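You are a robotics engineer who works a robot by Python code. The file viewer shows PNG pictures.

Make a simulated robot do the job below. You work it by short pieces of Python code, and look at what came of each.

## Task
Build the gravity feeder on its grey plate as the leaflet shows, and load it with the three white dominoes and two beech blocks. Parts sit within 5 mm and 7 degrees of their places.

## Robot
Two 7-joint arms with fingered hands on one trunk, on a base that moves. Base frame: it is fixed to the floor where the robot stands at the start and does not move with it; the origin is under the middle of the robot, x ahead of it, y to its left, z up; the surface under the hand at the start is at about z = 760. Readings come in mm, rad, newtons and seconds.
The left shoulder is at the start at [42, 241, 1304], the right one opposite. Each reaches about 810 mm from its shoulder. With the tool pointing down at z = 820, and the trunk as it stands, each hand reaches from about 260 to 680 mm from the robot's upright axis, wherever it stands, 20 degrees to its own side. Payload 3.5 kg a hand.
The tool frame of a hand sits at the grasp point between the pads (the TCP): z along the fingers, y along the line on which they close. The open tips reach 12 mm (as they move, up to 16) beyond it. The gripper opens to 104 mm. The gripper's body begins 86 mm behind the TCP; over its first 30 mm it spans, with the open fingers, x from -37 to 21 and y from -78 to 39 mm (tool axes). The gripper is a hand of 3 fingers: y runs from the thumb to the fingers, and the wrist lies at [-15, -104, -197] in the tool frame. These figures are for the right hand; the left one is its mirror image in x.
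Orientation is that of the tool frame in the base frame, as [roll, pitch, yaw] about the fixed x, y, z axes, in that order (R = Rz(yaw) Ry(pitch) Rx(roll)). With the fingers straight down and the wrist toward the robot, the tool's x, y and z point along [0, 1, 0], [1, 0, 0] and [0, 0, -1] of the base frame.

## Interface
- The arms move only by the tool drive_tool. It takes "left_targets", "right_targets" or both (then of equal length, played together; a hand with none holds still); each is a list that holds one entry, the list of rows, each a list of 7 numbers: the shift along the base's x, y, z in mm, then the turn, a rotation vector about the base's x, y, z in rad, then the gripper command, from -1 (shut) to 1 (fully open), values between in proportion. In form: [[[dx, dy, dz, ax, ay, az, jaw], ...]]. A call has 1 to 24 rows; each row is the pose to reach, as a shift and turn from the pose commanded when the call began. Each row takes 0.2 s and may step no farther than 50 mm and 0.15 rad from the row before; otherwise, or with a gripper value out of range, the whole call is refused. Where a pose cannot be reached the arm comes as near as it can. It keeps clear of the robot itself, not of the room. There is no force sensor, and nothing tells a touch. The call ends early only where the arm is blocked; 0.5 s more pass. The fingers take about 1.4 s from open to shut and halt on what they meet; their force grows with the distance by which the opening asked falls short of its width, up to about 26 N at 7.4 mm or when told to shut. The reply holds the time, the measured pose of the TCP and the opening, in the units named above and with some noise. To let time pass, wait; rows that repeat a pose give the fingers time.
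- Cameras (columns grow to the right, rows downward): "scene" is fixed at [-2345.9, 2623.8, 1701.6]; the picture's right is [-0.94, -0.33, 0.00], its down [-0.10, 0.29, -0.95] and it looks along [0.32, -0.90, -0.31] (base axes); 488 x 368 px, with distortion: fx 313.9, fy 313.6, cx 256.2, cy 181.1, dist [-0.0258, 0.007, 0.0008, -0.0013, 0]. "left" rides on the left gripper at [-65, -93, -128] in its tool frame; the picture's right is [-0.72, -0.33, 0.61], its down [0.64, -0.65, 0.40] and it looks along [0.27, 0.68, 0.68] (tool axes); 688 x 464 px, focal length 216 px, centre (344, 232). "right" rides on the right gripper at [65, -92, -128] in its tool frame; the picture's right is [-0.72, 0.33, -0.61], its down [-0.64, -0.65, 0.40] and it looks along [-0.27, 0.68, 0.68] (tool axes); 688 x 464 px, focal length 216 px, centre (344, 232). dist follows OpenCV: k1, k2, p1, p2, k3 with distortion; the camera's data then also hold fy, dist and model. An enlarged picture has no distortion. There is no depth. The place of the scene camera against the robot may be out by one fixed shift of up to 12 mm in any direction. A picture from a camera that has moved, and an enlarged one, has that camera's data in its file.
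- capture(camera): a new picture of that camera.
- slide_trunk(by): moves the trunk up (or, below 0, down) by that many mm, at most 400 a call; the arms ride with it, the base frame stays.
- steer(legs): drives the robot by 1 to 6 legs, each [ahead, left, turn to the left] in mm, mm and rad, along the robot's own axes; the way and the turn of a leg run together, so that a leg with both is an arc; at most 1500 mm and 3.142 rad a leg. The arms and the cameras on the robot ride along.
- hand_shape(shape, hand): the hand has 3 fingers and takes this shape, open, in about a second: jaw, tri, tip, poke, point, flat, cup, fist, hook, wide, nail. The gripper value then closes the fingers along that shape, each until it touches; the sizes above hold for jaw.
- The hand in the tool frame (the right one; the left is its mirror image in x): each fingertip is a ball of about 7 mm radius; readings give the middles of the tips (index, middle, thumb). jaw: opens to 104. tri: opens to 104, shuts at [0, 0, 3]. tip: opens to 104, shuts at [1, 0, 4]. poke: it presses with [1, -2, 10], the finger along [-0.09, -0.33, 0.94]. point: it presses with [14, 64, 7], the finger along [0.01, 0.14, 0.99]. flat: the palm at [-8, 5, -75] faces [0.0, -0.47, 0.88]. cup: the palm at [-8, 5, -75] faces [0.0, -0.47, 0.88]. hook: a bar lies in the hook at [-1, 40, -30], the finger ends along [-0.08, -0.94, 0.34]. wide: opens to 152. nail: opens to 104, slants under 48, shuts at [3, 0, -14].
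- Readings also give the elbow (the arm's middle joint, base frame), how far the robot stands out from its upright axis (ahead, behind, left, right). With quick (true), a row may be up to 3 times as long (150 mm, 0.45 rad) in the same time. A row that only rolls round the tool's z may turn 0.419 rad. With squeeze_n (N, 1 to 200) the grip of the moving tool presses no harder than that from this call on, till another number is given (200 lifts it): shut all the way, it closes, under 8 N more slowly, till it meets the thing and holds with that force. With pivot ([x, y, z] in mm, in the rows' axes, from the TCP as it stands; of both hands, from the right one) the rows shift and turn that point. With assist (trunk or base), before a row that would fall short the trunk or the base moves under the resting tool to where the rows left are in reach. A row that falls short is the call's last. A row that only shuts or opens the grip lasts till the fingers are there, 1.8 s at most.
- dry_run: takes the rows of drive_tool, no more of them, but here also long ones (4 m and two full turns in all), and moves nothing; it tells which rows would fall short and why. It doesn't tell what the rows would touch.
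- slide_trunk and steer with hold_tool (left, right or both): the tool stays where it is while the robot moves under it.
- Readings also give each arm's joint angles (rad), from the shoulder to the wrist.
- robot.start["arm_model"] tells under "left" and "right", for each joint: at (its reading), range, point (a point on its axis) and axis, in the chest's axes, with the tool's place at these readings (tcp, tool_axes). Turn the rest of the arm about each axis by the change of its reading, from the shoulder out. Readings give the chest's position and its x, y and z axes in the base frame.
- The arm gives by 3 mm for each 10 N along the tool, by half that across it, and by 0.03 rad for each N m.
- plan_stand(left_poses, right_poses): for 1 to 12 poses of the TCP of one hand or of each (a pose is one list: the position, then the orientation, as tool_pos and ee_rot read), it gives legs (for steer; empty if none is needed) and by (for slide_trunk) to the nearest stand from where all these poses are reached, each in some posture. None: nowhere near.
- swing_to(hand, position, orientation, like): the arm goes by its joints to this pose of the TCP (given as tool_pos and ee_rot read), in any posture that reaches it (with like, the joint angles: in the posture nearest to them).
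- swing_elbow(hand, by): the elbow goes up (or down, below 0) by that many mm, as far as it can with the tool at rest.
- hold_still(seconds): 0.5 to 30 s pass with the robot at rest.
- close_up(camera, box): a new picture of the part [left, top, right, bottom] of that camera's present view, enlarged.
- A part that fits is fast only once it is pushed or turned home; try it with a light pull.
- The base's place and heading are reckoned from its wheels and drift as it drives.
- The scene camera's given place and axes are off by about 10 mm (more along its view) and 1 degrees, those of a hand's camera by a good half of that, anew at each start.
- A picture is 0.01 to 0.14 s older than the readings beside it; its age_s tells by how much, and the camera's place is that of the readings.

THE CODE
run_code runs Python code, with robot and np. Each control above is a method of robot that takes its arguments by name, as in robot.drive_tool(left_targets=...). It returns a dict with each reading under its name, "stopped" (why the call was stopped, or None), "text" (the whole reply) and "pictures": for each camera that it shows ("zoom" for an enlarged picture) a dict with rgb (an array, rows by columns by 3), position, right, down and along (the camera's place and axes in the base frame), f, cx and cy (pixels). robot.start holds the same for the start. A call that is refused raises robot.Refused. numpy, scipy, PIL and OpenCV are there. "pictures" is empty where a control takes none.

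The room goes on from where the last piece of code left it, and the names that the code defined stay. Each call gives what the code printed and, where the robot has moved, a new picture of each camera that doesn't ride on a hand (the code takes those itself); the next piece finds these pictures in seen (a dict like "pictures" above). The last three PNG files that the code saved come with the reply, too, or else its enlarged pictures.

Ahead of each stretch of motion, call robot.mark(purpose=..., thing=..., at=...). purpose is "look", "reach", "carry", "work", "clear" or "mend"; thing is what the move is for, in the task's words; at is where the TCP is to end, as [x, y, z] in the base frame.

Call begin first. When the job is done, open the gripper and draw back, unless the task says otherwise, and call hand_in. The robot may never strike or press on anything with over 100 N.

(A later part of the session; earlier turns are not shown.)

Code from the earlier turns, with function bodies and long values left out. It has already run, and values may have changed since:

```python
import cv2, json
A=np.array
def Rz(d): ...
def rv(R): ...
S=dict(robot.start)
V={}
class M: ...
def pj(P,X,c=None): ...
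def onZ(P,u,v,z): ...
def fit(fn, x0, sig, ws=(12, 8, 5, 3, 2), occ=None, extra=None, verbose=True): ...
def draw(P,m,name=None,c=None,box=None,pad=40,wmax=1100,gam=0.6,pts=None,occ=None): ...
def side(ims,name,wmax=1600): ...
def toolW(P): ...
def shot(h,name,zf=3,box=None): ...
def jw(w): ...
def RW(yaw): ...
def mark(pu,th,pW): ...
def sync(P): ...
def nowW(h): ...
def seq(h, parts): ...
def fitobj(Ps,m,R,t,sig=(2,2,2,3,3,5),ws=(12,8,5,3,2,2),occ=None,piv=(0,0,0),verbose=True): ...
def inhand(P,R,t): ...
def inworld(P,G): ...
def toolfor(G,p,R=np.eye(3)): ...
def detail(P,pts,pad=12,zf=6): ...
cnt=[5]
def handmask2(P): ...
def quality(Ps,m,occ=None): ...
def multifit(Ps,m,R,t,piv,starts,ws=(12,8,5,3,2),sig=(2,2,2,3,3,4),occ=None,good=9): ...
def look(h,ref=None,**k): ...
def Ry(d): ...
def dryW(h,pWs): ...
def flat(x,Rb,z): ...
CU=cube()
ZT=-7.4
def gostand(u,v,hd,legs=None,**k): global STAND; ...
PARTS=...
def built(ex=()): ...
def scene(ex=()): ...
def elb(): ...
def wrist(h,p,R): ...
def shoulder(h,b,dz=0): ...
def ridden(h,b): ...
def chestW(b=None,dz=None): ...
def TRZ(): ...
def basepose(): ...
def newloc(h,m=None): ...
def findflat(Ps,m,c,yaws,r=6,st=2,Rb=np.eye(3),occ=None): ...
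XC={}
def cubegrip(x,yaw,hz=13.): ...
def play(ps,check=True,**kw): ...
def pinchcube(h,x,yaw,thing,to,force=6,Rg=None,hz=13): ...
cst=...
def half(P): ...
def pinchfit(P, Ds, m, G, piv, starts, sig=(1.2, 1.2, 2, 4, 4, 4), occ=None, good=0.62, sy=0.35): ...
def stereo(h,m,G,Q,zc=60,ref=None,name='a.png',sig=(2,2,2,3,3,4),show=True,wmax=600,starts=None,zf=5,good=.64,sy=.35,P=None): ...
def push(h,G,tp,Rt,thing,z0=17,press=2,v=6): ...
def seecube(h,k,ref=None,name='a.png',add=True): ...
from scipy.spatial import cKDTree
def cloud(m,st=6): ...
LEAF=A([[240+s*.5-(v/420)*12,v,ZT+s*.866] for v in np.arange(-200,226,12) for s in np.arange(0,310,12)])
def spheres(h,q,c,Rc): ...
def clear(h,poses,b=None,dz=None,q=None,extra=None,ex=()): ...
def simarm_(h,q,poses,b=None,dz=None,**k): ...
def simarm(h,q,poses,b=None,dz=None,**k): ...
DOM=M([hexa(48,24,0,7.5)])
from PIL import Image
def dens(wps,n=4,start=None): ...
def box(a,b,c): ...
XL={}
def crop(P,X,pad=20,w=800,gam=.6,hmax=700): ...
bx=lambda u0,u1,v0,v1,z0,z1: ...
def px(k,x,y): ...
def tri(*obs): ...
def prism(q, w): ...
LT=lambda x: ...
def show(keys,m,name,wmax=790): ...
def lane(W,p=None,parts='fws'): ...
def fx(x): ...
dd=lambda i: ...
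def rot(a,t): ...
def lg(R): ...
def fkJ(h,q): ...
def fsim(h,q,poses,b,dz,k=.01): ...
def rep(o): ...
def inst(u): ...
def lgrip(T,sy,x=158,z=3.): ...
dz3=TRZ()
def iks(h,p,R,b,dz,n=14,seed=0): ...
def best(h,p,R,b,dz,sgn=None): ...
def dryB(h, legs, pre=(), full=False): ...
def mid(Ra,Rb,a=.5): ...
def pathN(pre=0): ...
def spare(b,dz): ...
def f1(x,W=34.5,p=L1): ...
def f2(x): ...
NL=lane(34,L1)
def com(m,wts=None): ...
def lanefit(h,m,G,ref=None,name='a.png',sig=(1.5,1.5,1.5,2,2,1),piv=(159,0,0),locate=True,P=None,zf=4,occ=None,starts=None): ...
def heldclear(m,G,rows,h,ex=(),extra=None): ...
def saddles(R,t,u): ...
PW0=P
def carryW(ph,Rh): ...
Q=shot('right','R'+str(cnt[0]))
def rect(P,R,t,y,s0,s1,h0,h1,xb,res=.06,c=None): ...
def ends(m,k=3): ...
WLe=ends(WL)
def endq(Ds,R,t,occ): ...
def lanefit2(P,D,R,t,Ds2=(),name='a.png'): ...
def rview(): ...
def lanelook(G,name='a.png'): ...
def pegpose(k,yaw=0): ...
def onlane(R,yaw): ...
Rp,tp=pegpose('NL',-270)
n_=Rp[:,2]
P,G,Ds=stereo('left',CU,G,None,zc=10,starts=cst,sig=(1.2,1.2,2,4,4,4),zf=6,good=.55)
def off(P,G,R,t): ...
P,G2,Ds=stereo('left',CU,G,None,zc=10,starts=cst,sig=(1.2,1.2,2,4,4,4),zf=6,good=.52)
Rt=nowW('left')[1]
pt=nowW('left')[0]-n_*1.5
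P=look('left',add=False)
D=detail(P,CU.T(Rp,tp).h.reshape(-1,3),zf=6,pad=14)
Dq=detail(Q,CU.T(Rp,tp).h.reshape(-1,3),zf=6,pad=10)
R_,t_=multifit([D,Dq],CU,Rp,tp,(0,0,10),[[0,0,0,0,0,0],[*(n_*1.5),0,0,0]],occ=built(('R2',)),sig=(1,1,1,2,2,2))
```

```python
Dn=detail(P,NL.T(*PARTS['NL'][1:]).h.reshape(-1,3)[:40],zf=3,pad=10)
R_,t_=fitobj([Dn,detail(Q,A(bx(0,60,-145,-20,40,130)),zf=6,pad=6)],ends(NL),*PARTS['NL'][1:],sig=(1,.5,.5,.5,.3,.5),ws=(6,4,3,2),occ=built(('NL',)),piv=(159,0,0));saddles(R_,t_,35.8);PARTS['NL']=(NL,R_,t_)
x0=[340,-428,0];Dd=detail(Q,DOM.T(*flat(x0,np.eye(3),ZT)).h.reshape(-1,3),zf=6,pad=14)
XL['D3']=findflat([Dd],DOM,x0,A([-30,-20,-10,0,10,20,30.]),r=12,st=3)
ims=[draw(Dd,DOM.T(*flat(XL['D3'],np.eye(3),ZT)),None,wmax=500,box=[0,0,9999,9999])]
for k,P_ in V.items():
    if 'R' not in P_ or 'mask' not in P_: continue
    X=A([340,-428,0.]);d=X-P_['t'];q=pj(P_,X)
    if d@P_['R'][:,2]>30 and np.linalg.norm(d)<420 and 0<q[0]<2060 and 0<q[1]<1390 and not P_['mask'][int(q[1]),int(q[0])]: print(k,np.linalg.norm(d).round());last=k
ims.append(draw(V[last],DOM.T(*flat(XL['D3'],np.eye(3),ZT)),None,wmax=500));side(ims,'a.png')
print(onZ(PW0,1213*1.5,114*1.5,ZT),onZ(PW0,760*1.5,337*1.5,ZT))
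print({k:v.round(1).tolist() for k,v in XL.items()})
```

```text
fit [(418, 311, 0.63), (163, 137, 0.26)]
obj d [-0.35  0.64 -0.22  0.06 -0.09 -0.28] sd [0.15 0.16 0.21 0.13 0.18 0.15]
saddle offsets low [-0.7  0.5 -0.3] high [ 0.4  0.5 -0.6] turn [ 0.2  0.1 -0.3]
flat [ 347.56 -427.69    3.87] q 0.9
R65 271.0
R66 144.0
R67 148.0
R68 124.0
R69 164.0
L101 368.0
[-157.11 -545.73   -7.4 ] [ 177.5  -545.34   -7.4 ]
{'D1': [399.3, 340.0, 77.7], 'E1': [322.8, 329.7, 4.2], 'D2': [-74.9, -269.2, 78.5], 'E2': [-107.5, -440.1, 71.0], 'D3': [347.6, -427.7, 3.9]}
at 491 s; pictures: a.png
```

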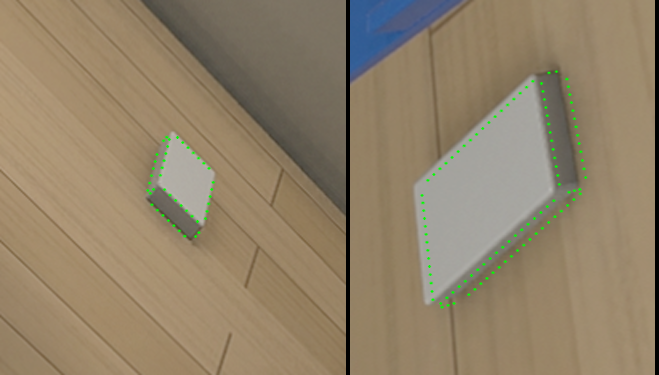

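```python
def lanept(k,x,z,yaw):
    m_,R,t=PARTS[k];return t+R@A([x,0,z]),onlane(R,yaw)
def pickp(k,dy,z): x=XL[k];return A([x[0],x[1],ZT+z]),RW(x[2]+dy)
def trip(pick,place,via=()):
    n=-place[1][:,2];return [(pick[0]+[0,0,90],pick[1]),pick,(pick[0]+[0,0,70],pick[1])]+list(via)+[(place[0]+n*70,place[1]),place,(place[0]+n*60,place[1])]
def dd(h,b,dz,*ps): return [round(float(np.linalg.norm(wrist(h,*p)-shoulder(h,A(b,float),dz)))) for p in ps]
pD3=pickp('D3',-90,4);plD3=lanept('WL',112,4,-90)
print('right, D3')
for b in([-360,-140,35],[-360,-110,30],[-360,-170,25],[-360,-110,40]):
  for dz in(-60,-100):
    t=trip(pD3,plD3,[(A([200,-300,130]),RW(-88))])
    print(b,dz,dd('right',b,dz,pD3,plD3),best('right',*pD3,A(b,float),dz)[:70],dryB('right',[(b,dz,[(A([50,-280,150]),RW(-30))]+t)])[:120])
print('left, D3')
for b in([-365,-80,-90],[-365,-150,-90],[-365,-230,-90],[-365,-200,-75]):
  for dz in(-60,-100):
    print(b,dz,dd('left',b,dz,pD3,plD3),best('left',*pD3,A(b,float),dz)[:70],best('left',*plD3,A(b,float),dz)[:70])
```

```text
right, D3
[-360, -140, 35] -60 [572, 287] d=572 | mg 0.56 e[64, -350, 290] q[0.7, 0.6, -0.2, 0.6, -0.0, -1.4, 1. right hand would fall short: row 1, 2 (row 1: joint 4 at its end (1 is at the shoulder); short by 154.0 mm and 1.414 rad
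[-360, -140, 35] -100 [546, 263] d=546 | mg 0.56 e[75, -221, 264] q[1.1, 0.2, 1.4, 0.9, -1.5, -1.1, 1.2 right hand would fall short: row 1, 2, 6, 8 (row 1: joint 4 at its end (1 is at the shoulder); short by 167.0 mm and 1.5
[-360, -110, 30] -60 [585, 283] none d=585 right hand would fall short: row 1, 2, 3 (row 1: joint 4 at its end (1 is at the shoulder); short by 141.0 mm and 1.292 
[-360, -110, 30] -100 [560, 259] d=560 | mg 0.48 e[53, -354, 252] q[0.7, 0.6, -0.2, 0.8, -0.0, -1.5, 1. right hand would fall short: row 1, 2, 6, 8 (row 1: joint 4 at its end (1 is at the shoulder); short by 156.0 mm and 1.3
[-360, -170, 25] -60 [600, 349] none d=600 right hand would fall short: row 1, 2, 3, 4, 5, 6 (row 1: joint 4 at its end (1 is at the shoulder); short by 65.0 mm an
[-360, -170, 25] -100 [574, 328] d=574 | mg 0.49 e[63, -377, 274] q[1.0, 0.5, -0.5, 0.6, 0.0, -1.5, 1.9 right hand would fall short: row 1, 2, 3, 4, 5, 6 (row 1: joint 4 at its end (1 is at the shoulder); short by 86.0 mm an
[-360, -110, 40] -60 [564, 246] d=564 | mg 0.60 e[64, -348, 291] q[0.5, 0.8, -0.1, 0.7, 0.2, -1.4, 1.8 right hand would fall short: row 1, 2, 6, 7, 8 (row 1: joint 4 at its end (1 is at the shoulder); short by 212.0 mm and 
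[-360, -110, 40] -100 [539, 219] d=539 | mg 0.68 e[88, -190, 258] q[1.0, 0.3, 1.5, 1.0, -1.5, -1.0, 1.1 right hand would fall short: row 1, 2, 6, 7, 8 (row 1: joint 4 at its end (1 is at the shoulder); short by 223.0 mm and 
left, D3
[-365, -80, -90] -60 [585, 179] none d=585 none d=179
[-365, -80, -90] -100 [564, 156] d=564 | mg 0.68 e[114, -194, 252] q[0.2, 0.8, 0.7, 0.7, 1.1, -1.1, -1. none d=156
[-365, -150, -90] -60 [567, 214] d=567 | mg 0.63 e[94, -260, 270] q[0.3, 0.7, 1.3, 0.7, 0.7, -1.3, -1.4 none d=214
[-365, -150, -90] -100 [547, 199] d=547 | mg 0.83 e[134, -176, 283] q[-0.3, 1.0, 0.6, 0.9, 1.7, -0.9, -1 none d=199
[-365, -230, -90] -60 [557, 272] d=557 | mg 0.61 e[83, -305, 254] q[0.2, 0.7, 1.5, 0.8, 0.6, -1.4, -1.5 d=272 | mg 0.14 e[174, -247, 448] q[-0.9, 1.5, -1.5, 2.4, -1.2, -1.2, 
[-365, -230, -90] -100 [537, 262] d=537 | mg 0.43 e[135, -200, 315] q[-0.7, 1.0, 0.7, 1.0, 2.1, -0.8, -1 d=262 | mg 0.10 e[175, -262, 417] q[-1.0, 1.5, -1.6, 2.4, -1.3, -1.4, 
[-365, -200, -75] -60 [564, 202] d=564 | mg 0.68 e[100, -233, 266] q[0.4, 0.7, 0.7, 0.7, 0.9, -1.2, -1. none d=202
[-365, -200, -75] -100 [541, 183] d=541 | mg 0.93 e[150, -161, 293] q[0.1, 1.1, -0.0, 1.0, 1.8, -0.8, -1 none d=183
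at 491 s; pictures: scene
```

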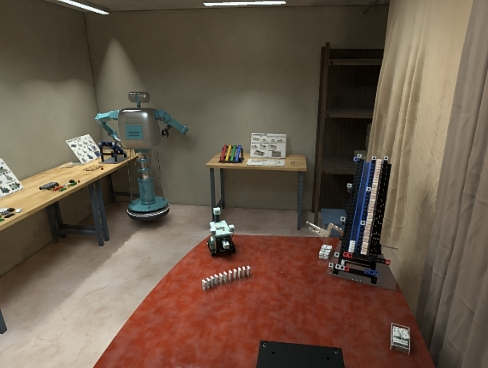

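```python
b7=A([-372,150,-60.]);rideP=(A([185,-150,165]),RW(-125))
bb=basepose();pn,Rn=nowW('left')
w1=[(A([110,-175,150]),mid(Rn,rideP[1],.5)),rideP]
q=clear('left',dens(w1));print(clear.best)
def ridepose(p,R,b):
    Rr=Rz(b[2]-bb[2]);return Rr@(p-[bb[0],bb[1],0])+[b[0],b[1],0],Rr@R
for a in(.25,.5,.75,1):
    b=bb+(b7-bb)*a;pr=ridepose(*rideP,b);clear('left',[pr],b,dz3,q);print(pr[0].round(0),clear.best)
pR1=cubegrip(XC['R1'],XC['R1'][2]-90);Rp,tp=pegpose('WL',-180);plR1=(tp+Rp[:,2]*13,onlane(PARTS['WL'][1],-90))
back=[(A([130,340,120]),RW(-70)),(A([200,200,150]),RW(-75)),(A([180,-20,165]),RW(-85))]
pE1=pickp('E1',0,11);plE1=lanept('NL',80,11,-90);pD1=pickp('D1',-90,4);plD1=lanept('WL',62,4,-90)
viaL=[(A([250,290,130]),RW(-40)),(A([195,120,165]),RW(-70)),(A([170,-40,175]),RW(-85))]
tR=[back[0]]+trip(pR1,plR1,back);tE=viaL[::-1]+trip(pE1,plE1,viaL);tD=viaL[::-1]+trip(pD1,plD1,viaL)
for b in(b7,[-372,180,-55],[-372,130,-65]):
    print(b,dd('left',b,dz3,pR1,plR1,pE1,plE1,pD1,plD1),dd('left',b,dz3,*back,*viaL))
    for t in(tR,tE,tD): print('   ',dryB('left',[(b,dz3,t)],w1)[:130])
q2=clear('left',dens(tR,start=pr),b7,dz3,q);print(clear.best)
```

```text
left {} err 0.0 margin 0.35
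{'build': (82, 'thumb'), 'leaflet': (120, 'thumb'), 'wall': (247, 'fore'), 'back': (167, 'fore'), 'bench': (142, 'thumb')}
left {} err 0.0 margin 0.35
[202. -59. 165.] {'build': (107, 'cam'), 'leaflet': (107, 'thumb'), 'wall': (448, 'knuckle'), 'back': (159, 'fore'), 'bench': (205, 'thumb')}
left {} err 0.0 margin 0.35
[212.  33. 165.] {'build': (107, 'cam'), 'leaflet': (101, 'thumb'), 'wall': (539, 'knuckle'), 'back': (159, 'fore'), 'bench': (205, 'thumb')}
left {} err 0.0 margin 0.35
[214. 126. 165.] {'build': (100, 'knuckle'), 'leaflet': (100, 'thumb'), 'wall': (631, 'knuckle'), 'back': (166, 'fore'), 'bench': (205, 'thumb')}
left {} err 0.0 margin 0.35
[210. 218. 165.] {'build': (116, 'knuckle'), 'leaflet': (117, 'thumb'), 'wall': (723, 'knuckle'), 'back': (182, 'fore'), 'bench': (205, 'thumb')}
[-372.  150.  -60.] [402, 463, 488, 426, 565, 416] [384, 375, 385, 396, 347, 381]
    left hand would fall short: row 4 (row 4: the arm would meet the robot's body; short by 14.0 mm and 0.0 rad; another posture of th
    every row is in reach
    every row is in reach
[-372, 180, -55] [374, 508, 485, 469, 560, 460] [363, 374, 412, 388, 358, 410]
    every row is in reach
    every row is in reach
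    every row is in reach
[-372, 130, -65] [428, 428, 495, 392, 573, 381] [405, 381, 367, 408, 344, 361]
    left hand would fall short: row 4, 5, 6 (row 4: the arm would meet the robot's body; short by 29.0 mm and 0.0 rad; another posture
    every row is in reach
    every row is in reach
left {'build': (34, 'upper')} err 203.7 margin 0.00
{'build': (34, 'upper'), 'leaflet': (109, 'knuckle'), 'wall': (298, 'palm'), 'back': (199, 'fore'), 'bench': (88, 'knuckle')}
at 491 s; pictures: scene
```

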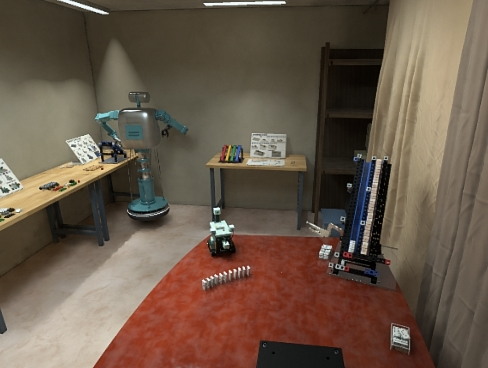

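```python
def simall(h,poses,b,dz,q):
    o=fsim(h,q,poses,A(b,float),dz);c,Rc=chestW(A(b,float),dz);T1=cKDTree(cloud(built()));T2=cKDTree(LEAF);bs={}
    for qq,e,err in o:
        for nm,X,r in spheres(h,qq,c,Rc):
            for on,d in(('build',T1.query(X)[0]),('leaflet',T2.query(X)[0]),('wall',X[1]+565),('back',472-X[0])):
                if on not in bs or d-r<bs[on][0]: bs[on]=(round(float(d-r)),nm)
    print('    ',rep(o),bs);return o[-1][0]
for b in([-372,180,-55],[-372,195,-50],[-372,170,-50]):
    pr=ridepose(*rideP,A(b,float));print(b,pr[0].round(0),dd('left',b,dz3,plR1,pD1))
    for dy in(-90,-180):
        pR1=cubegrip(XC['R1'],XC['R1'][2]+dy);bk=[(A([110,350,110]),RW(-70 if dy==-90 else -125)),(A([200,200,150]),RW(-75 if dy==-90 else -100)),(A([170,-20,165]),RW(-88))]
        tR=[bk[0]]+trip(pR1,plR1,bk);print('  ',dy,best('left',*pR1,A(b,float),dz3)[:66],dryB('left',[(b,dz3,tR)],w1)[:100]);simall('left',tR,b,dz3,q)
```

```text
[-372, 180, -55] [202. 299. 165.] [508, 560]
   -90 d=374 | mg 0.56 e[60, 481, 430] q[-0.5, 1.3, -1.4, 1.9, -1.4, -1.0 every row is in reach
     err 273/0 mg 0.00(j1) elbow [ 30.  76. 370.] q [ 1.1  0.2 -1.3  1.1  1.  -1.5  0.3] {'build': (44, 'thumb'), 'leaflet': (109, 'knuckle'), 'wall': (298, 'palm'), 'back': (216, 'fore')}
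   -180 d=375 | mg 0.18 e[-166, 533, 357] q[-1.0, 0.4, 0.4, 1.9, 1.2, -1.4 every row is in reach
     err 66/0 mg 0.00(j2) elbow [ 30.  75. 372.] q [ 1.1  0.2 -1.3  1.1  1.  -1.5  0.3] {'build': (44, 'thumb'), 'leaflet': (112, 'thumb'), 'wall': (298, 'palm'), 'back': (191, 'fore')}
[-372, 195, -50] [189. 363. 165.] [540, 562]
   -90 d=358 | mg 0.49 e[43, 526, 436] q[-0.5, 1.4, -1.3, 2.0, -1.3, -0.9 left hand would fall short: row 10, 11, 12 (row 10: joint 2 at its end (1 is at the shoulder); short
     err 385/378 mg 0.00(j0) elbow [121. 207. 589.] q [-1.2  2.6  0.9  1.4  1.8 -0.9  0.5] {'build': (29, 'thumb'), 'leaflet': (109, 'knuckle'), 'wall': (394, 'knuckle'), 'back': (234, 'wrist')}
   -180 d=370 | mg 0.55 e[66, 509, 455] q[-0.4, 1.4, -0.9, 2.0, 1.9, -0.4, every row is in reach
     err 0/0 mg 0.24(j3) elbow [-15.  80. 377.] q [ 1.1 -0.  -1.2  0.8  0.9 -1.5  0.1] {'build': (44, 'thumb'), 'leaflet': (112, 'thumb'), 'wall': (298, 'palm'), 'back': (191, 'fore')}
[-372, 170, -50] [189. 338. 165.] [518, 565]
   -90 d=370 | mg 0.55 e[44, 501, 439] q[-0.5, 1.4, -1.4, 2.0, -1.4, -0.9 every row is in reach
     err 239/0 mg 0.00(j1) elbow [ 17.  77. 379.] q [ 1.2  0.1 -1.3  1.1  1.  -1.5  0.2] {'build': (44, 'thumb'), 'leaflet': (109, 'knuckle'), 'wall': (298, 'palm'), 'back': (234, 'wrist')}
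   -180 d=376 | mg 0.58 e[76, 475, 466] q[0.1, 1.5, -1.5, 1.9, 2.1, -0.3,  every row is in reach
     err 0/0 mg 0.13(j2) elbow [ 13.  78. 371.] q [ 1.1  0.1 -1.3  1.1  1.  -1.5  0.2] {'build': (44, 'thumb'), 'leaflet': (112, 'thumb'), 'wall': (298, 'palm'), 'back': (191, 'fore')}
at 491 s; pictures: scene
```

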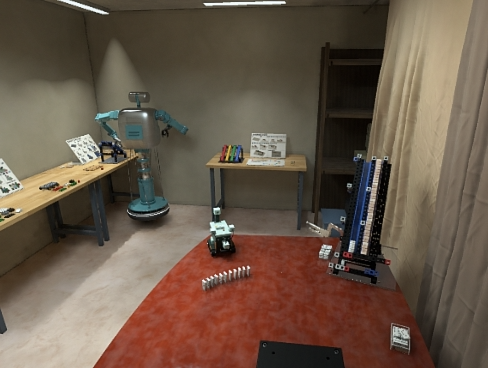

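```python
b7=A([-370,180,-50.]);pR1=cubegrip(XC['R1'],XC['R1'][2]-180)
mark('reach','red cube',pR1[0])
play({'left':seq('left',[([(*w1[0],jw(36)),(*w1[1],jw(36))],[30,30])])})
print(ridden('right',b7)[0],ridden('left',b7)[0])
gostand(*b7);elb();print(S['left_joint angles'],S['time_s'])
P=newloc('left');draw(P,scene()+CU.T(*flat(XC['R1'],np.eye(3),ZT)),'a.png',wmax=1300)
```

```text
left W [ 183.18 -151.83  164.  ] err [ 0.17  0.97 -1.26] [-0.22 -0.15 -0.1 ] w 34.1
[-209.57 -226.51  202.4 ] [191.13 348.46 165.  ]
stand [-372.83  178.56  -51.66] err [array([-0.05, -0.78, -1.16]), array([ 2.43, -0.99, -1.89])] [458.0, 240.0, 672.0, 507.0]
elbows L [  2. 545. 512.] R [-583. -251.  330.]
[1.484, 2.021, -1.99, 1.759, 2.323, -0.768, -1.482] 495.4
loc q [0.76, 0.76, 0.76, 0.73] d [-5.19 10.57  0.3   0.05 -0.03  1.1 ] tool [188.95 337.55 164.36] [  0.06   0.19 -90.3 ]
stand [-373.13  178.96  -50.51]
OFF [-0.56  1.61  1.  ] [0.11 0.19 0.  ]
at 495 s; pictures: scene, a.png
```

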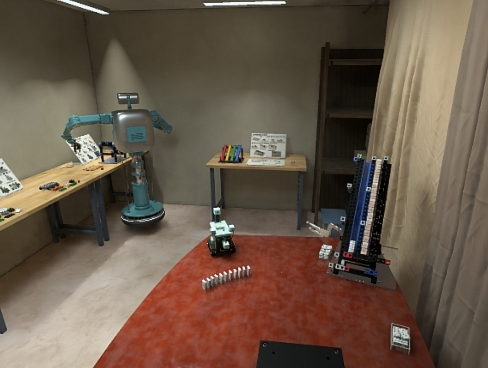

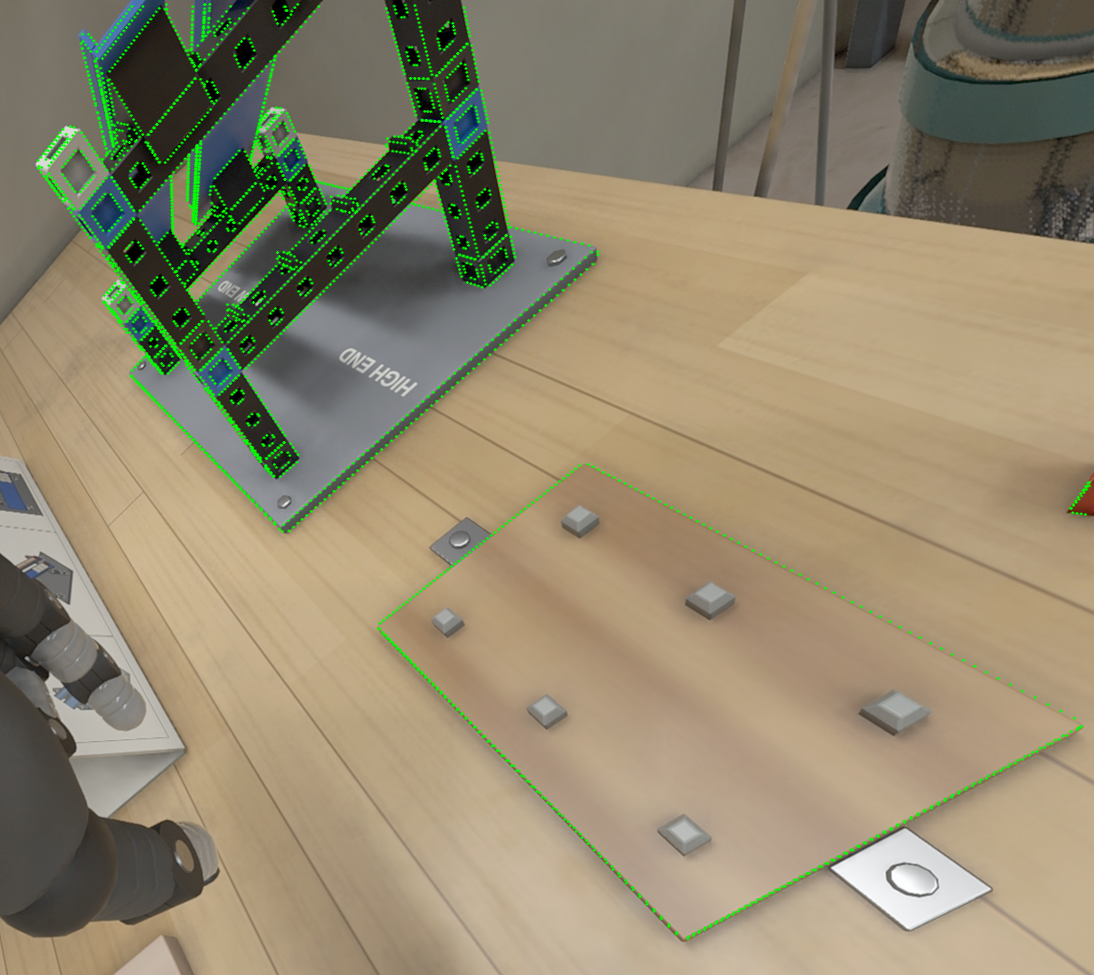

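```python
tg,Rg=cubegrip(XC['R1'],XC['R1'][2]-180)
wps=[(A([10,370,105]),RW(-140),jw(36)),(tg+[0,0,45],Rg,jw(36))]
print(dryW('left',[(w[0],w[1]) for w in wps]+[(tg,Rg)]))
mark('reach','red cube',tg)
play({'left':seq('left',[(wps,[42,26])])});print(S['left_joint angles'])
def seeflat(h,m,x,name='a.png',zf=5,dzs=1.,r=4.5):
    cnt[0]+=1;P=shot(h,h[0].upper()+str(cnt[0]));sync(P)
    D=detail(P,m.T(*flat(x,np.eye(3),ZT)).h.reshape(-1,3),zf=zf,pad=18);handmask2(D)
    x=findflat([D],m,x,x[2]+A([-2,0,2]),r=r,st=.75)
    x2,sd=fit(lambda x:[(D,m.T(*flat(x[:3],np.eye(3),ZT+x[3])),None)],np.r_[x,0],[3,3,4,dzs],ws=(4,3,2));print('with free height',x2,sd)
    draw(D,m.T(*flat(x,np.eye(3),ZT)),name,wmax=450);return P,x
P,XC['R1']=seeflat('left',CU,XC['R1'])
```

```text
every row is in reach
left W [-81.79 375.23  51.19] err [-1.32  1.11 -0.41] [-0.25  0.02  0.06] w 34.0
[1.175, 1.728, -2.47, 2.128, 1.906, -0.461, -2.185]
OFF [ 1.68 -1.59  0.92] [ 0.21 -0.2   0.02]
flat [-81.29 374.37  20.83] q 0.65
fit [(172, 137, 0.46)]
with free height [-81.45 374.14  20.95  -0.53] [0.24 0.31 0.42 0.62]
at 499 s; pictures: scene, a.png
```

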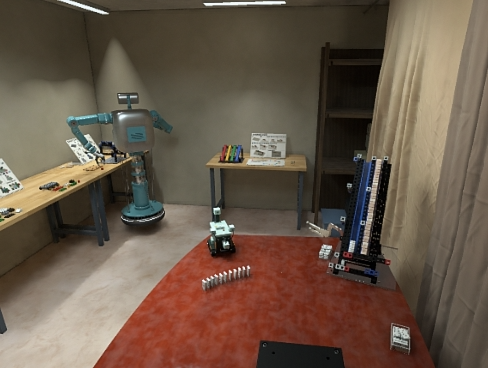

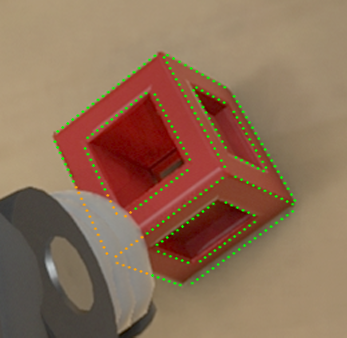

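```python
Rp,tp=pegpose('WL',-180);n_=Rp[:,2]
tg,Rg=cubegrip(XC['R1'],XC['R1'][2]-180,13.5);G0=(Rg.T@Rz(XC['R1'][2]-180),A([0,0,13.5]));pt,Rt=toolfor(G0,tp,Rp)
wps=[(tg+[5,0,60],Rg,-1),(A([110,345,115]),RW(-128),-1),(A([195,200,150]),RW(-102),-1),(A([175,-10,165]),RW(-90),-1),(A([70,-135,155]),mid(RW(-90),Rt,.7),-1),(pt+n_*48,Rt,-1),(pt+n_*23,Rt,-1)]
print(dryW('left',[(tg,Rg)]+[(w[0],w[1]) for w in wps]+[(pt,Rt)]));simall('left',[(tg,Rg)]+[(w[0],w[1]) for w in wps]+[(pt,Rt)],basepose(),TRZ(),S['left_joint angles'])
heldclear(CU,G0,seq('left',[(wps,[20,40,42,42,36,26,9])]),'left')
mark('reach','red cube',tg)
tg,Rg,G=pinchcube('left',XC['R1'],XC['R1'][2]-180,'red cube',pt,hz=13.5)
play({'left':seq('left',[([(tg+[0,0,18],Rg,-1)],9)])});assert S['left_gripper_width']>12
```

```text
every row is in reach
     err 0/0 mg 0.02(j2) elbow [ 27. 106. 350.] q [ 1.1  0.2 -1.4  1.1  1.  -1.4  0.3] {'build': (45, 'thumb'), 'leaflet': (114, 'thumb'), 'wall': (311, 'palm'), 'back': (192, 'fore')}
held vs build [252, 247, 240, 234, 228, 222, 198, 171, 146, 128, 107, 88, 84, 87, 105, 100, 79, 62, 54, 58, 48, 40, 37, 34, 28, 19, 10, 6] leaflet 99 wall 391 bench 54
left W [-79.87 372.09   5.79] err [ 0.24 -0.3  -1.23] [-0.4  -0.03 -0.14] w 13.3
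[[-0.1, 12.6, 3.8], [8.1, -3.6, -50.5], [-0.3, -17.4, 3.0]]
left W [-78.57 372.8   22.29] err [ 1.34  0.7  -2.73] [-0.4  -0.03 -0.14] w 13.5
at 502 s; pictures: scene
```

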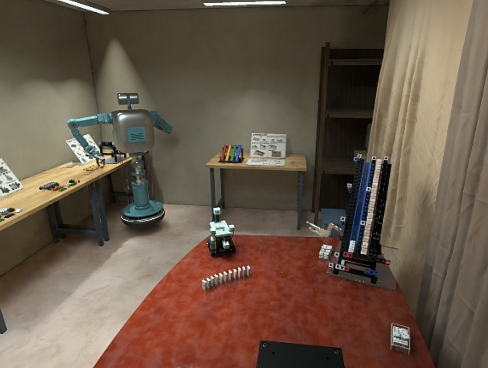

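```python
def heldfit(h,m,G,zc=10,name='a.png',starts=None,sig=(1.2,1.2,2,4,4,4),good=.55,zf=6):
    cnt[0]+=1;P=shot(h,h[0].upper()+str(cnt[0]),zf=1);sync(P)
    D=detail(P,m.T(*inworld(P,G)).h.reshape(-1,3),zf=zf);handmask2(D)
    R,t=pinchfit(P,[D],m,G,(0,0,zc),starts or cst,sig=sig,good=good);G2=inhand(P,R,t)
    print('turn in hand',np.degrees(rv(G[0].T@G2[0])),'tips',((A(S[h+'_fingertips'])-G2[1])@G2[0]).round(1).tolist());draw(D,m.T(R,t),name,wmax=500,box=[0,0,9999,9999]);return G2
G=heldfit('left',CU,G,name='b.png')
T_=(A(S['left_fingertips'])-G[1])@G[0];assert abs(T_[[0,2],1]).max()<3.5 and T_[[0,2],2].max()<14
pt,Rt=toolfor(G,tp,Rp);wps[-2:]=[(pt+n_*48,Rt,-1),(pt+n_*24,Rt,-1)]
mark('carry','red cube',pt)
play({'left':seq('left',[(wps,[20,40,42,42,36,26,9])])});print(S['left_joint angles']);elb()
P,G,Ds=stereo('left',CU,G,None,zc=10,starts=cst,sig=(1.2,1.2,2,4,4,4),zf=6,good=.55);off(P,G,Rp,tp)
draw(P,scene(),'c.png',wmax=1100)
```

```text
OFF [-0.46 -0.33  2.8 ] [ 0.24 -0.09  0.15]
quality [0.43, 0.6]
turn in hand [0.5  3.67 0.49] tips [[15.0, 1.1, 10.6], [-3.7, 9.7, 70.8], [-15.0, 1.2, 9.5]]
left W [ -37.32 -151.16   91.99] err [-1.01  0.78 -1.68] [-0.36 -0.19 -0.26] w 13.5
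[1.349, 0.197, -1.759, 1.215, 1.335, -1.143, 0.387]
elbows L [ 49.  90. 411.] R [-574. -256.  327.]
loc q [0.65, 0.64, 0.64, 0.64] d [ 2.16 -0.78 -0.36  0.11 -0.01  0.13] tool [ -35.04 -151.8    92.31] [ 24.15  24.58 -88.29]
quality [0.61]
PART at [ -36.82 -142.15   81.84] tilt [32.83  0.45] yaw -88.5
tips in part frame [[14.8, 1.1, 11.2], [-4.6, 9.1, 72.7], [-14.8, 0.8, 10.3]]
OFF [-1.36 -0.69  1.36] [0.41 0.22 0.05]
offset in target frame [-0.7  0.4 24.6] turn [-0.8  0.   1.7]
at 509 s; pictures: scene, b.png, a.png, c.png
```

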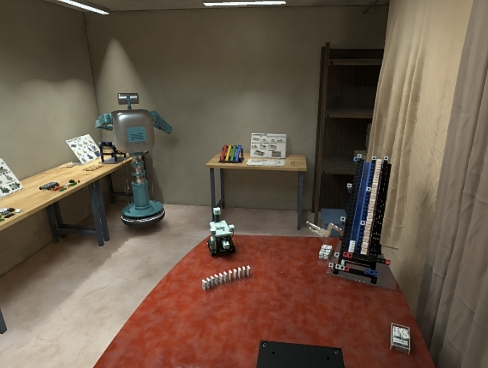

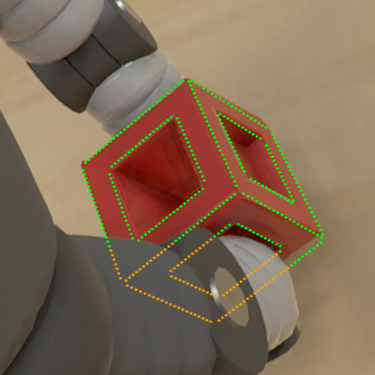

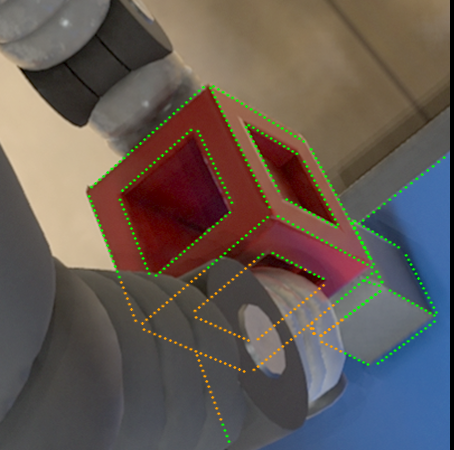

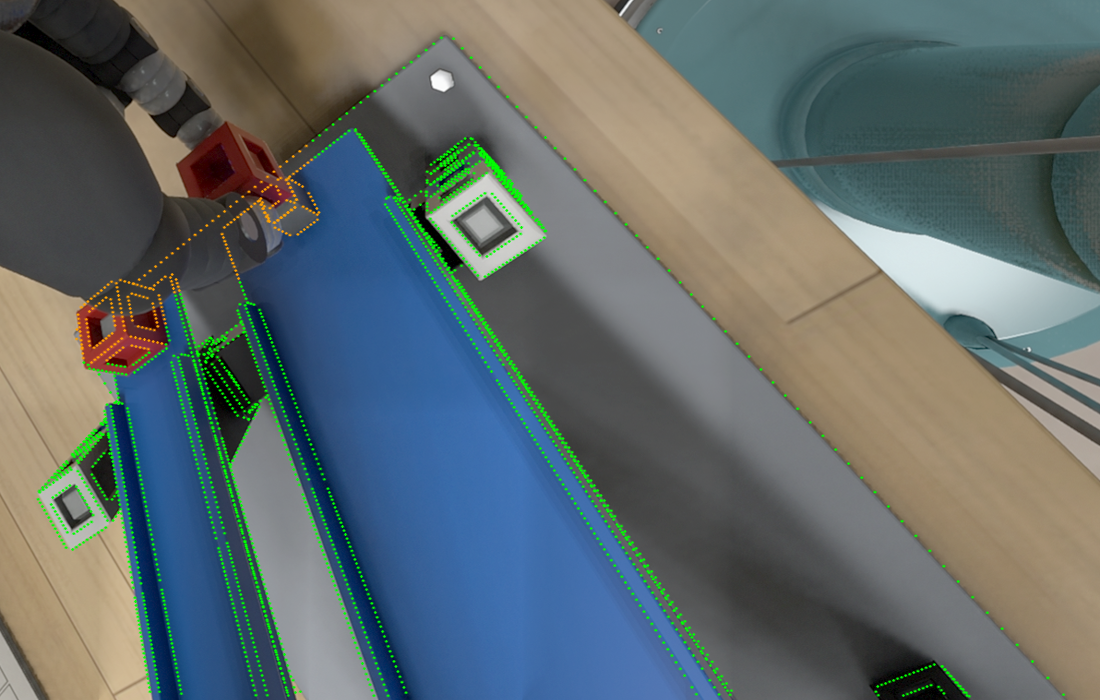

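```python
pt,Rt=toolfor(G,tp,Rp);mark('work','red cube',pt)
play({'left':seq('left',[([(pt+n_*20,Rt,-1),(pt+n_*9,Rt,-1)],3.5)])})
P,G2,Ds=stereo('left',CU,G,None,zc=10,starts=cst,sig=(1.2,1.2,2,4,4,4),zf=6,good=.56);off(P,G2,Rp,tp)
Q=rview();Dq=detail(Q,A(bx(-90,60,-160,125,40,110)+bx(-90,60,80,125,200,250)),zf=4,pad=6);draw(Dq,built()+CU.T(*inworld(P,G2)),'b.png',wmax=1000,box=[0,0,9999,9999])
```

```text
left W [ -37.08 -145.45   81.69] err [ 0.41 -1.55  1.2 ] [-0.18 -0.04 -0.29] w 13.5
loc q [0.63, 0.63, 0.63, 0.63] d [ 1.55  0.21 -0.43  0.    0.37  0.07] tool [ -36.68 -145.53   81.12] [ 24.13  25.02 -90.25]
quality [0.63]
PART at [ -37.25 -136.02   71.9 ] tilt [33.48 -3.5 ] yaw -93.9
tips in part frame [[15.1, 1.4, 10.3], [-5.6, 12.3, 70.8], [-15.1, 1.8, 8.8]]
OFF [-0.82  1.53 -0.62] [ 0.37 -0.26  0.06]
offset in target frame [-0.  -0.1 12.9] turn [ 3.2  1.  -2.8]
loc q [0.66, 0.65, 0.65, 0.65] d [ 2.05 -1.69  1.22  0.18  0.15  0.04] tool [-214.43 -231.    200.9 ] [ 0.21  0.24 24.97]
at 511 s; pictures: scene, a.png, b.png
```

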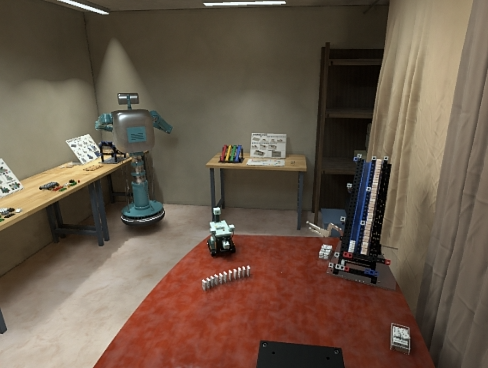

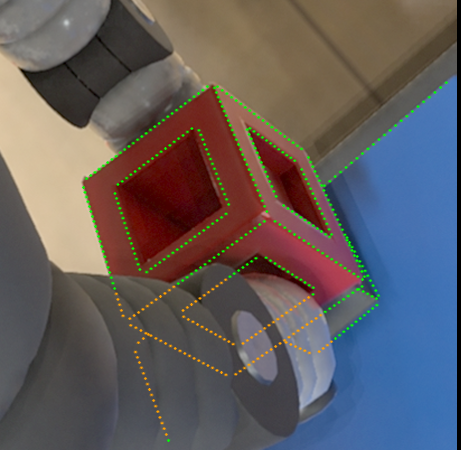

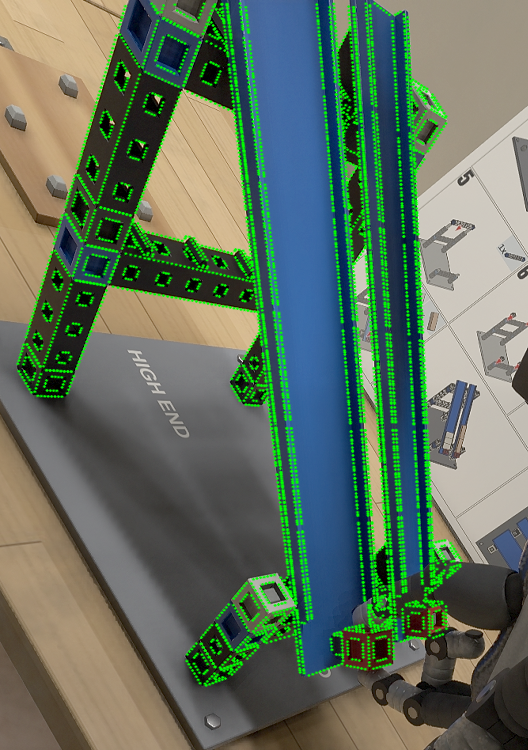

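```python
P,G2,Ds=stereo('left',CU,G2,Q,zc=10,starts=cst,sig=(1.2,1.2,2,4,4,4),zf=6,good=.6,P=P,wmax=750);off(P,G2,Rp,tp)
Dl=detail(P,A(bx(-70,-5,-145,-60,45,110)),zf=5,pad=8);handmask2(Dl);Dq=detail(Q,A(bx(-70,-5,-145,125,45,245)),zf=4,pad=6)
cu=CU.T(*inworld(P,G2))
R_,t_=fitobj([Dl,Dq],WLe,*PARTS['WL'][1:],sig=(1,1,1,1,1,1),ws=(6,4,3,2),occ=built(('WL',))+cu,piv=(159,0,0));saddles(R_,t_,-35.8)
print('peg',(Rp.T@(t_+R_@A([13,0,0])-tp)).round(1))
print('hand offset from plan',(Rp.T@(toolW(P)[0]-pt)).round(1))
```

```text
loc q [0.63, 0.63, 0.63, 0.63] d [ 1.53 -0.16 -0.67  0.08  0.34  0.11] tool [ -36.59 -145.65   80.89] [ 24.21  25.05 -90.19]
quality [0.63]
PART at [ -37.11 -136.1    71.56] tilt [33.77 -3.55] yaw -93.8
tips in part frame [[15.0, 1.3, 10.5], [-6.0, 12.3, 70.9], [-15.2, 1.8, 8.8]]
OFF [-0.93  1.62 -0.4 ] [ 0.29 -0.24  0.02]
offset in target frame [ 0.2  0.1 12.7] turn [ 3.2  1.4 -2.7]
fit [(188, 140, 0.35), (505, 423, 0.65)]
obj d [-0.19 -0.16 -0.02  0.07  0.06  0.28] sd [0.25 0.15 0.24 0.11 0.13 0.12]
saddle offsets low [-0.9 -0.   0.3] high [ 0.3 -0.2  0.3] turn [-0.1 -0.  -0.3]
peg [ 0.1  0.3 -0.1]
hand offset from plan [ 0.8 -1.  11.7]
at 511 s; pictures: a.png
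```

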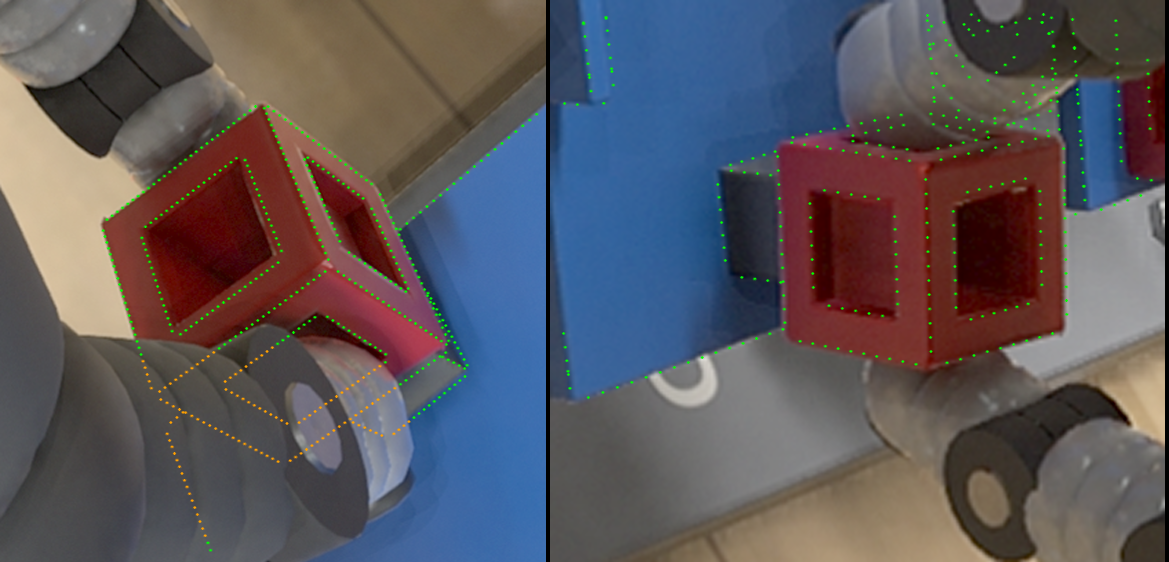

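```python
Gm=(mid(G[0],G2[0],.65),G[1]*.35+G2[1]*.65);pt,Rt=toolfor(Gm,tp,Rp);mark('work','red cube',pt)
play({'left':seq('left',[([(pt+n_*12.5,Rt,-1)],1.),([(pt+n_*5,Rt,-1)],2.5)])})
P,G2,Ds=stereo('left',CU,G2,Q,zc=10,starts=cst,sig=(1.2,1.2,2,4,4,4),zf=6,good=.6,wmax=750);off(P,G2,Rp,tp)
def lanecheck(k,u,extra=M()):
    m_=PARTS[k][0];Dq=detail(Q,A(bx(u-35,u+35,-145,125,45,245)),zf=4,pad=6)
    R,t=fitobj([Dq],ends(m_),*PARTS[k][1:],sig=(.7,.7,.7,1,1,1),ws=(8,5,3,2),occ=built((k,))+extra,piv=(36,0,-16),verbose=False);print(k,'q %.2f'%quality([Dq],m_.T(R,t),built((k,))),end=' ');saddles(R,t,u);return R,t
lanecheck('WL',-35.8);
```

```text
left W [ -36.84 -138.52   73.99] err [-0.74  0.43 -0.86] [-0.09 -0.18 -0.3 ] w 13.5
loc q [0.67, 0.67, 0.66, 0.66] d [ 1.03 -0.32  0.79 -0.06  0.3  -0.04] tool [ -35.98 -140.07   74.82] [ 22.58  24.93 -88.21]
quality [0.58, 0.58, 0.58, 0.54, 0.43, 0.57, 0.58, 0.58, 0.57, 0.58, 0.59, 0.58, 0.58]
PART at [ -37.23 -130.47   64.74] tilt [33.82 -0.37] yaw -91.4
tips in part frame [[14.7, 1.2, 11.3], [-7.1, 10.7, 71.8], [-14.8, 0.5, 8.9]]
OFF [-0.47  0.88  0.03] [ 0.21 -0.04  0.32]
offset in target frame [-0.5 -0.1  3.9] turn [ 0.1  1.2 -0.7]
WL q 0.70 saddle offsets low [-1.  -0.4  0.1] high [ 0.7  0.1 -1. ] turn [-0.   0.3 -0.4]
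at 512 s; pictures: scene, a.png
```

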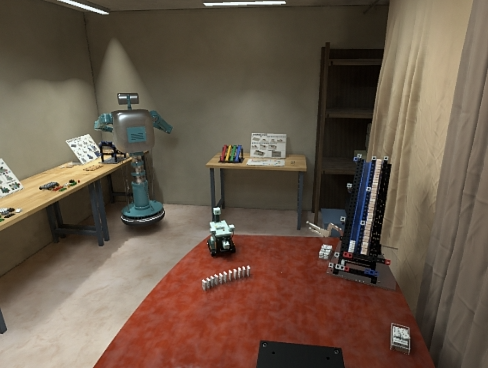

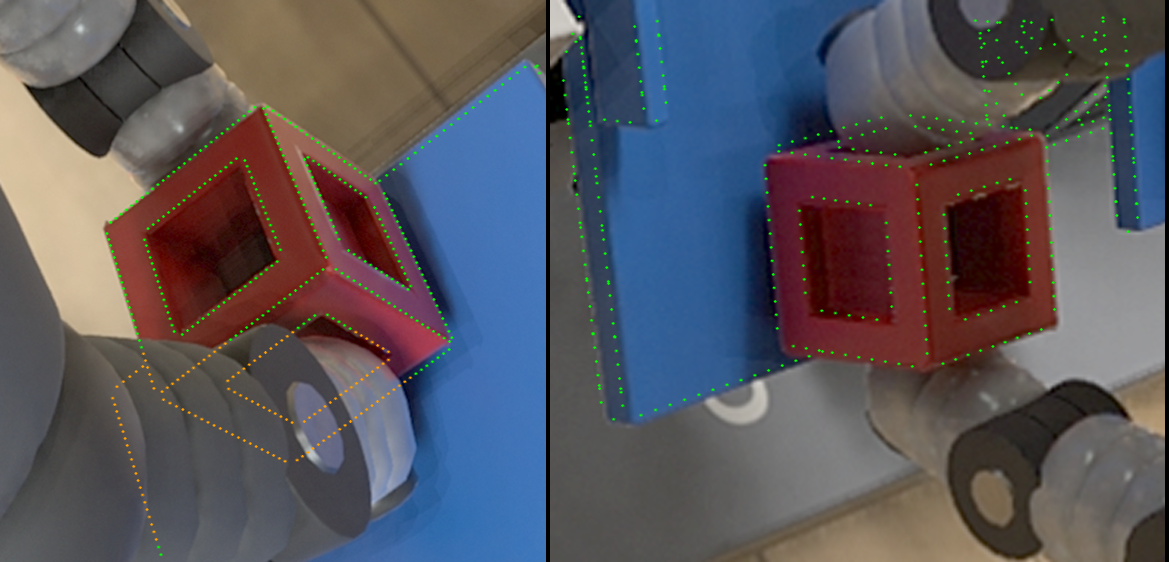

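```python
pn,Rn=nowW('left');pt=pn-n_*3.6;mark('work','red cube',pt)
play({'left':seq('left',[([(pt,Rn,-1)],2.)])})
P,G2,Ds=stereo('left',CU,G2,Q,zc=10,starts=cst[:3],sig=(1.2,1.2,2,4,4,4),zf=6,good=.56,wmax=750,name='b.png');off(P,G2,Rp,tp);lanecheck('WL',-35.8)
assert (Rp.T@(inworld(P,G2)[1]-tp))[2]<2.5
pn,Rn=nowW('left');mark('clear','red cube',pn+n_*42)
play({'left':seq('left',[('jaw',jw(30)),([(pn+n_*20,Rn,jw(32)),(pn+n_*42,Rn,jw(40))],[8,14])])})
PARTS['R1']=(CU,Rp,tp);P=look('left',add=False)
D=detail(P,CU.T(Rp,tp).h.reshape(-1,3),zf=6,pad=14);handmask2(D);Dq=detail(Q,CU.T(Rp,tp).h.reshape(-1,3),zf=6,pad=10)
R_,t_=multifit([D,Dq],CU,Rp,tp,(0,0,10),[[0,0,0,0,0,0],[*(n_*1.5),0,0,0]],occ=built(('R1',)),sig=(1,1,1,2,2,2));print('cube offset',(Rp.T@(t_-tp)).round(1),np.degrees(rv(Rp.T@R_)))
PARTS['R1']=(CU,R_,t_);side([draw(d,built(),None,wmax=600,box=[0,0,9999,9999]) for d in(D,Dq)],'a.png')
```

```text
left W [ -37.89 -138.16   72.09] err [-1.37 -1.48  0.19] [-0.09 -0.18 -0.3 ] w 13.6
loc q [0.65, 0.64, 0.64, 0.64] d [ 1.69  0.3  -0.48 -0.07  0.02 -0.01] tool [ -35.86 -138.16   71.46] [ 22.77  24.78 -88.12]
quality [0.63]
PART at [ -37.32 -128.96   61.99] tilt [33.72 -0.37] yaw -92.3
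tips in part frame [[14.7, 1.7, 10.5], [-7.0, 10.6, 71.1], [-14.8, 0.5, 8.2]]
OFF [-0.6   1.    0.44] [0.12 0.17 0.3 ]
offset in target frame [-0.1 -0.2  0.8] turn [ 0.   1.1 -1.4]
WL q 0.68 saddle offsets low [-1.1 -0.1  0.1] high [ 1.9  0.6 -1.2] turn [-0.4  0.4 -0.7]
left W [ -37.19 -159.52  105.89] err [-1.11  1.36 -0.44] [-0.09 -0.18 -0.3 ] w 38.1
loc q [0.67, 0.67, 0.67, 0.66] d [ 2.04 -1.25 -0.25  0.1   0.21  0.2 ] tool [ -35.84 -161.12  104.54] [ 22.63  25.08 -87.94]
OFF [-0.57 -0.12  1.78] [ 0.07 -0.07  0.07]
quality [0.58, 0.54]
fit [(225, 162, 0.5), (117, 72, 0.94)]
obj d [-0.    0.04  0.08  0.18 -0.04  0.06] sd [0.07 0.06 0.2  0.38 0.29 0.26]
cube offset [-0.3 -0.   0. ] [-0.3   0.31 -1.1 ]
at 516 s; pictures: scene, b.png, a.png
```

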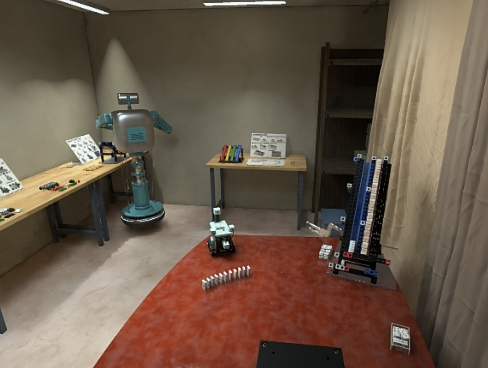

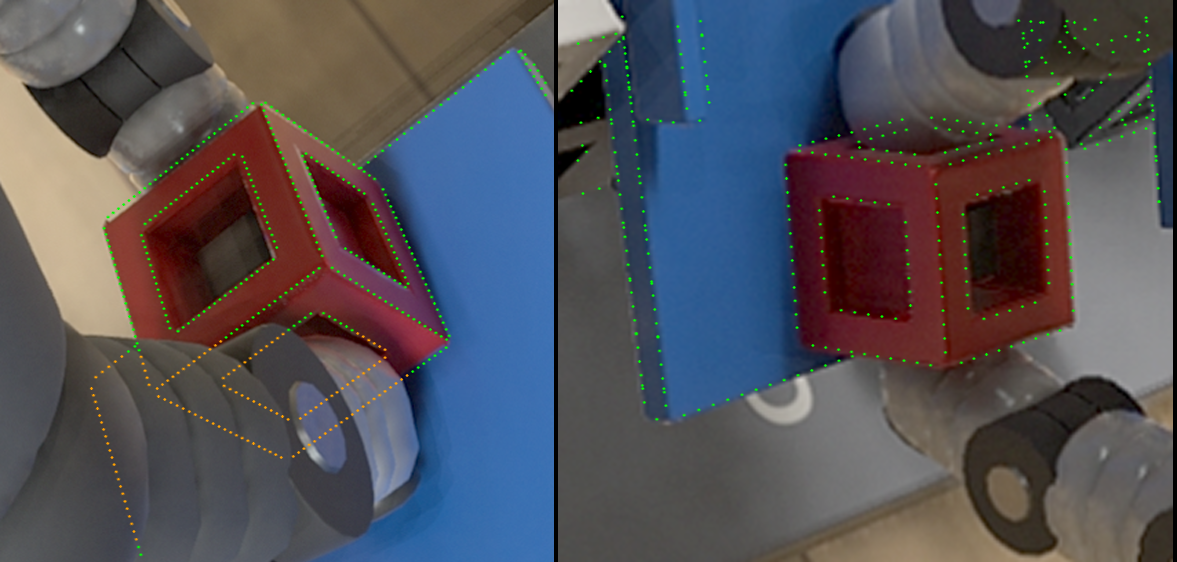

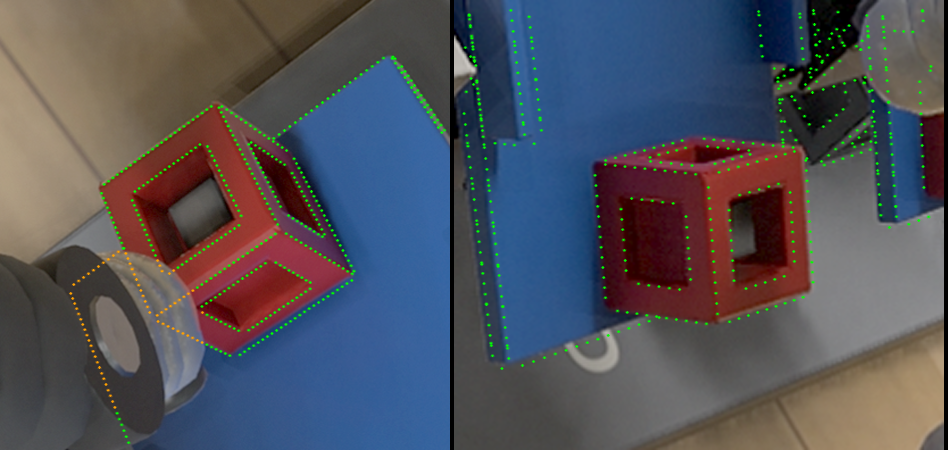

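```python
ims=[]
for k in V:
    if k=='L92': pass
Pl=[P_ for k,P_ in V.items() if P_ is PW0][0]
im=Pl['rgb'][1120:1392,800:1080];ims.append(cv2.resize(np.rot90(im,-1),None,fx=2.6,fy=2.6,interpolation=cv2.INTER_CUBIC))
Q=rview();Dz=detail(Q,A([[236,215,0],[236,110,0],[280,215,75],[280,110,75]]),zf=6,pad=4);ims.append(cv2.resize(Dz['rgb'],None,fx=2,fy=2,interpolation=cv2.INTER_CUBIC))
Dz=detail(Q,A([[236,110,0],[236,-190,0],[280,110,75],[280,-190,75]]),zf=6,pad=4);Image.fromarray(Dz['rgb']).resize((int(Dz['rgb'].shape[1]*1.5),int(Dz['rgb'].shape[0]*1.5))).save('b.png')
side([np.clip((i/255.)**.6*255,0,255).astype(np.uint8) for i in ims],'a.png')
```

```text
loc q [0.64, 0.64, 0.64, 0.64] d [ 2.94 -2.3   1.94  0.21  0.31  0.09] tool [-213.64 -231.62  201.33] [ 0.27  0.39 25.03]
at 516 s; pictures: b.png, a.png
```

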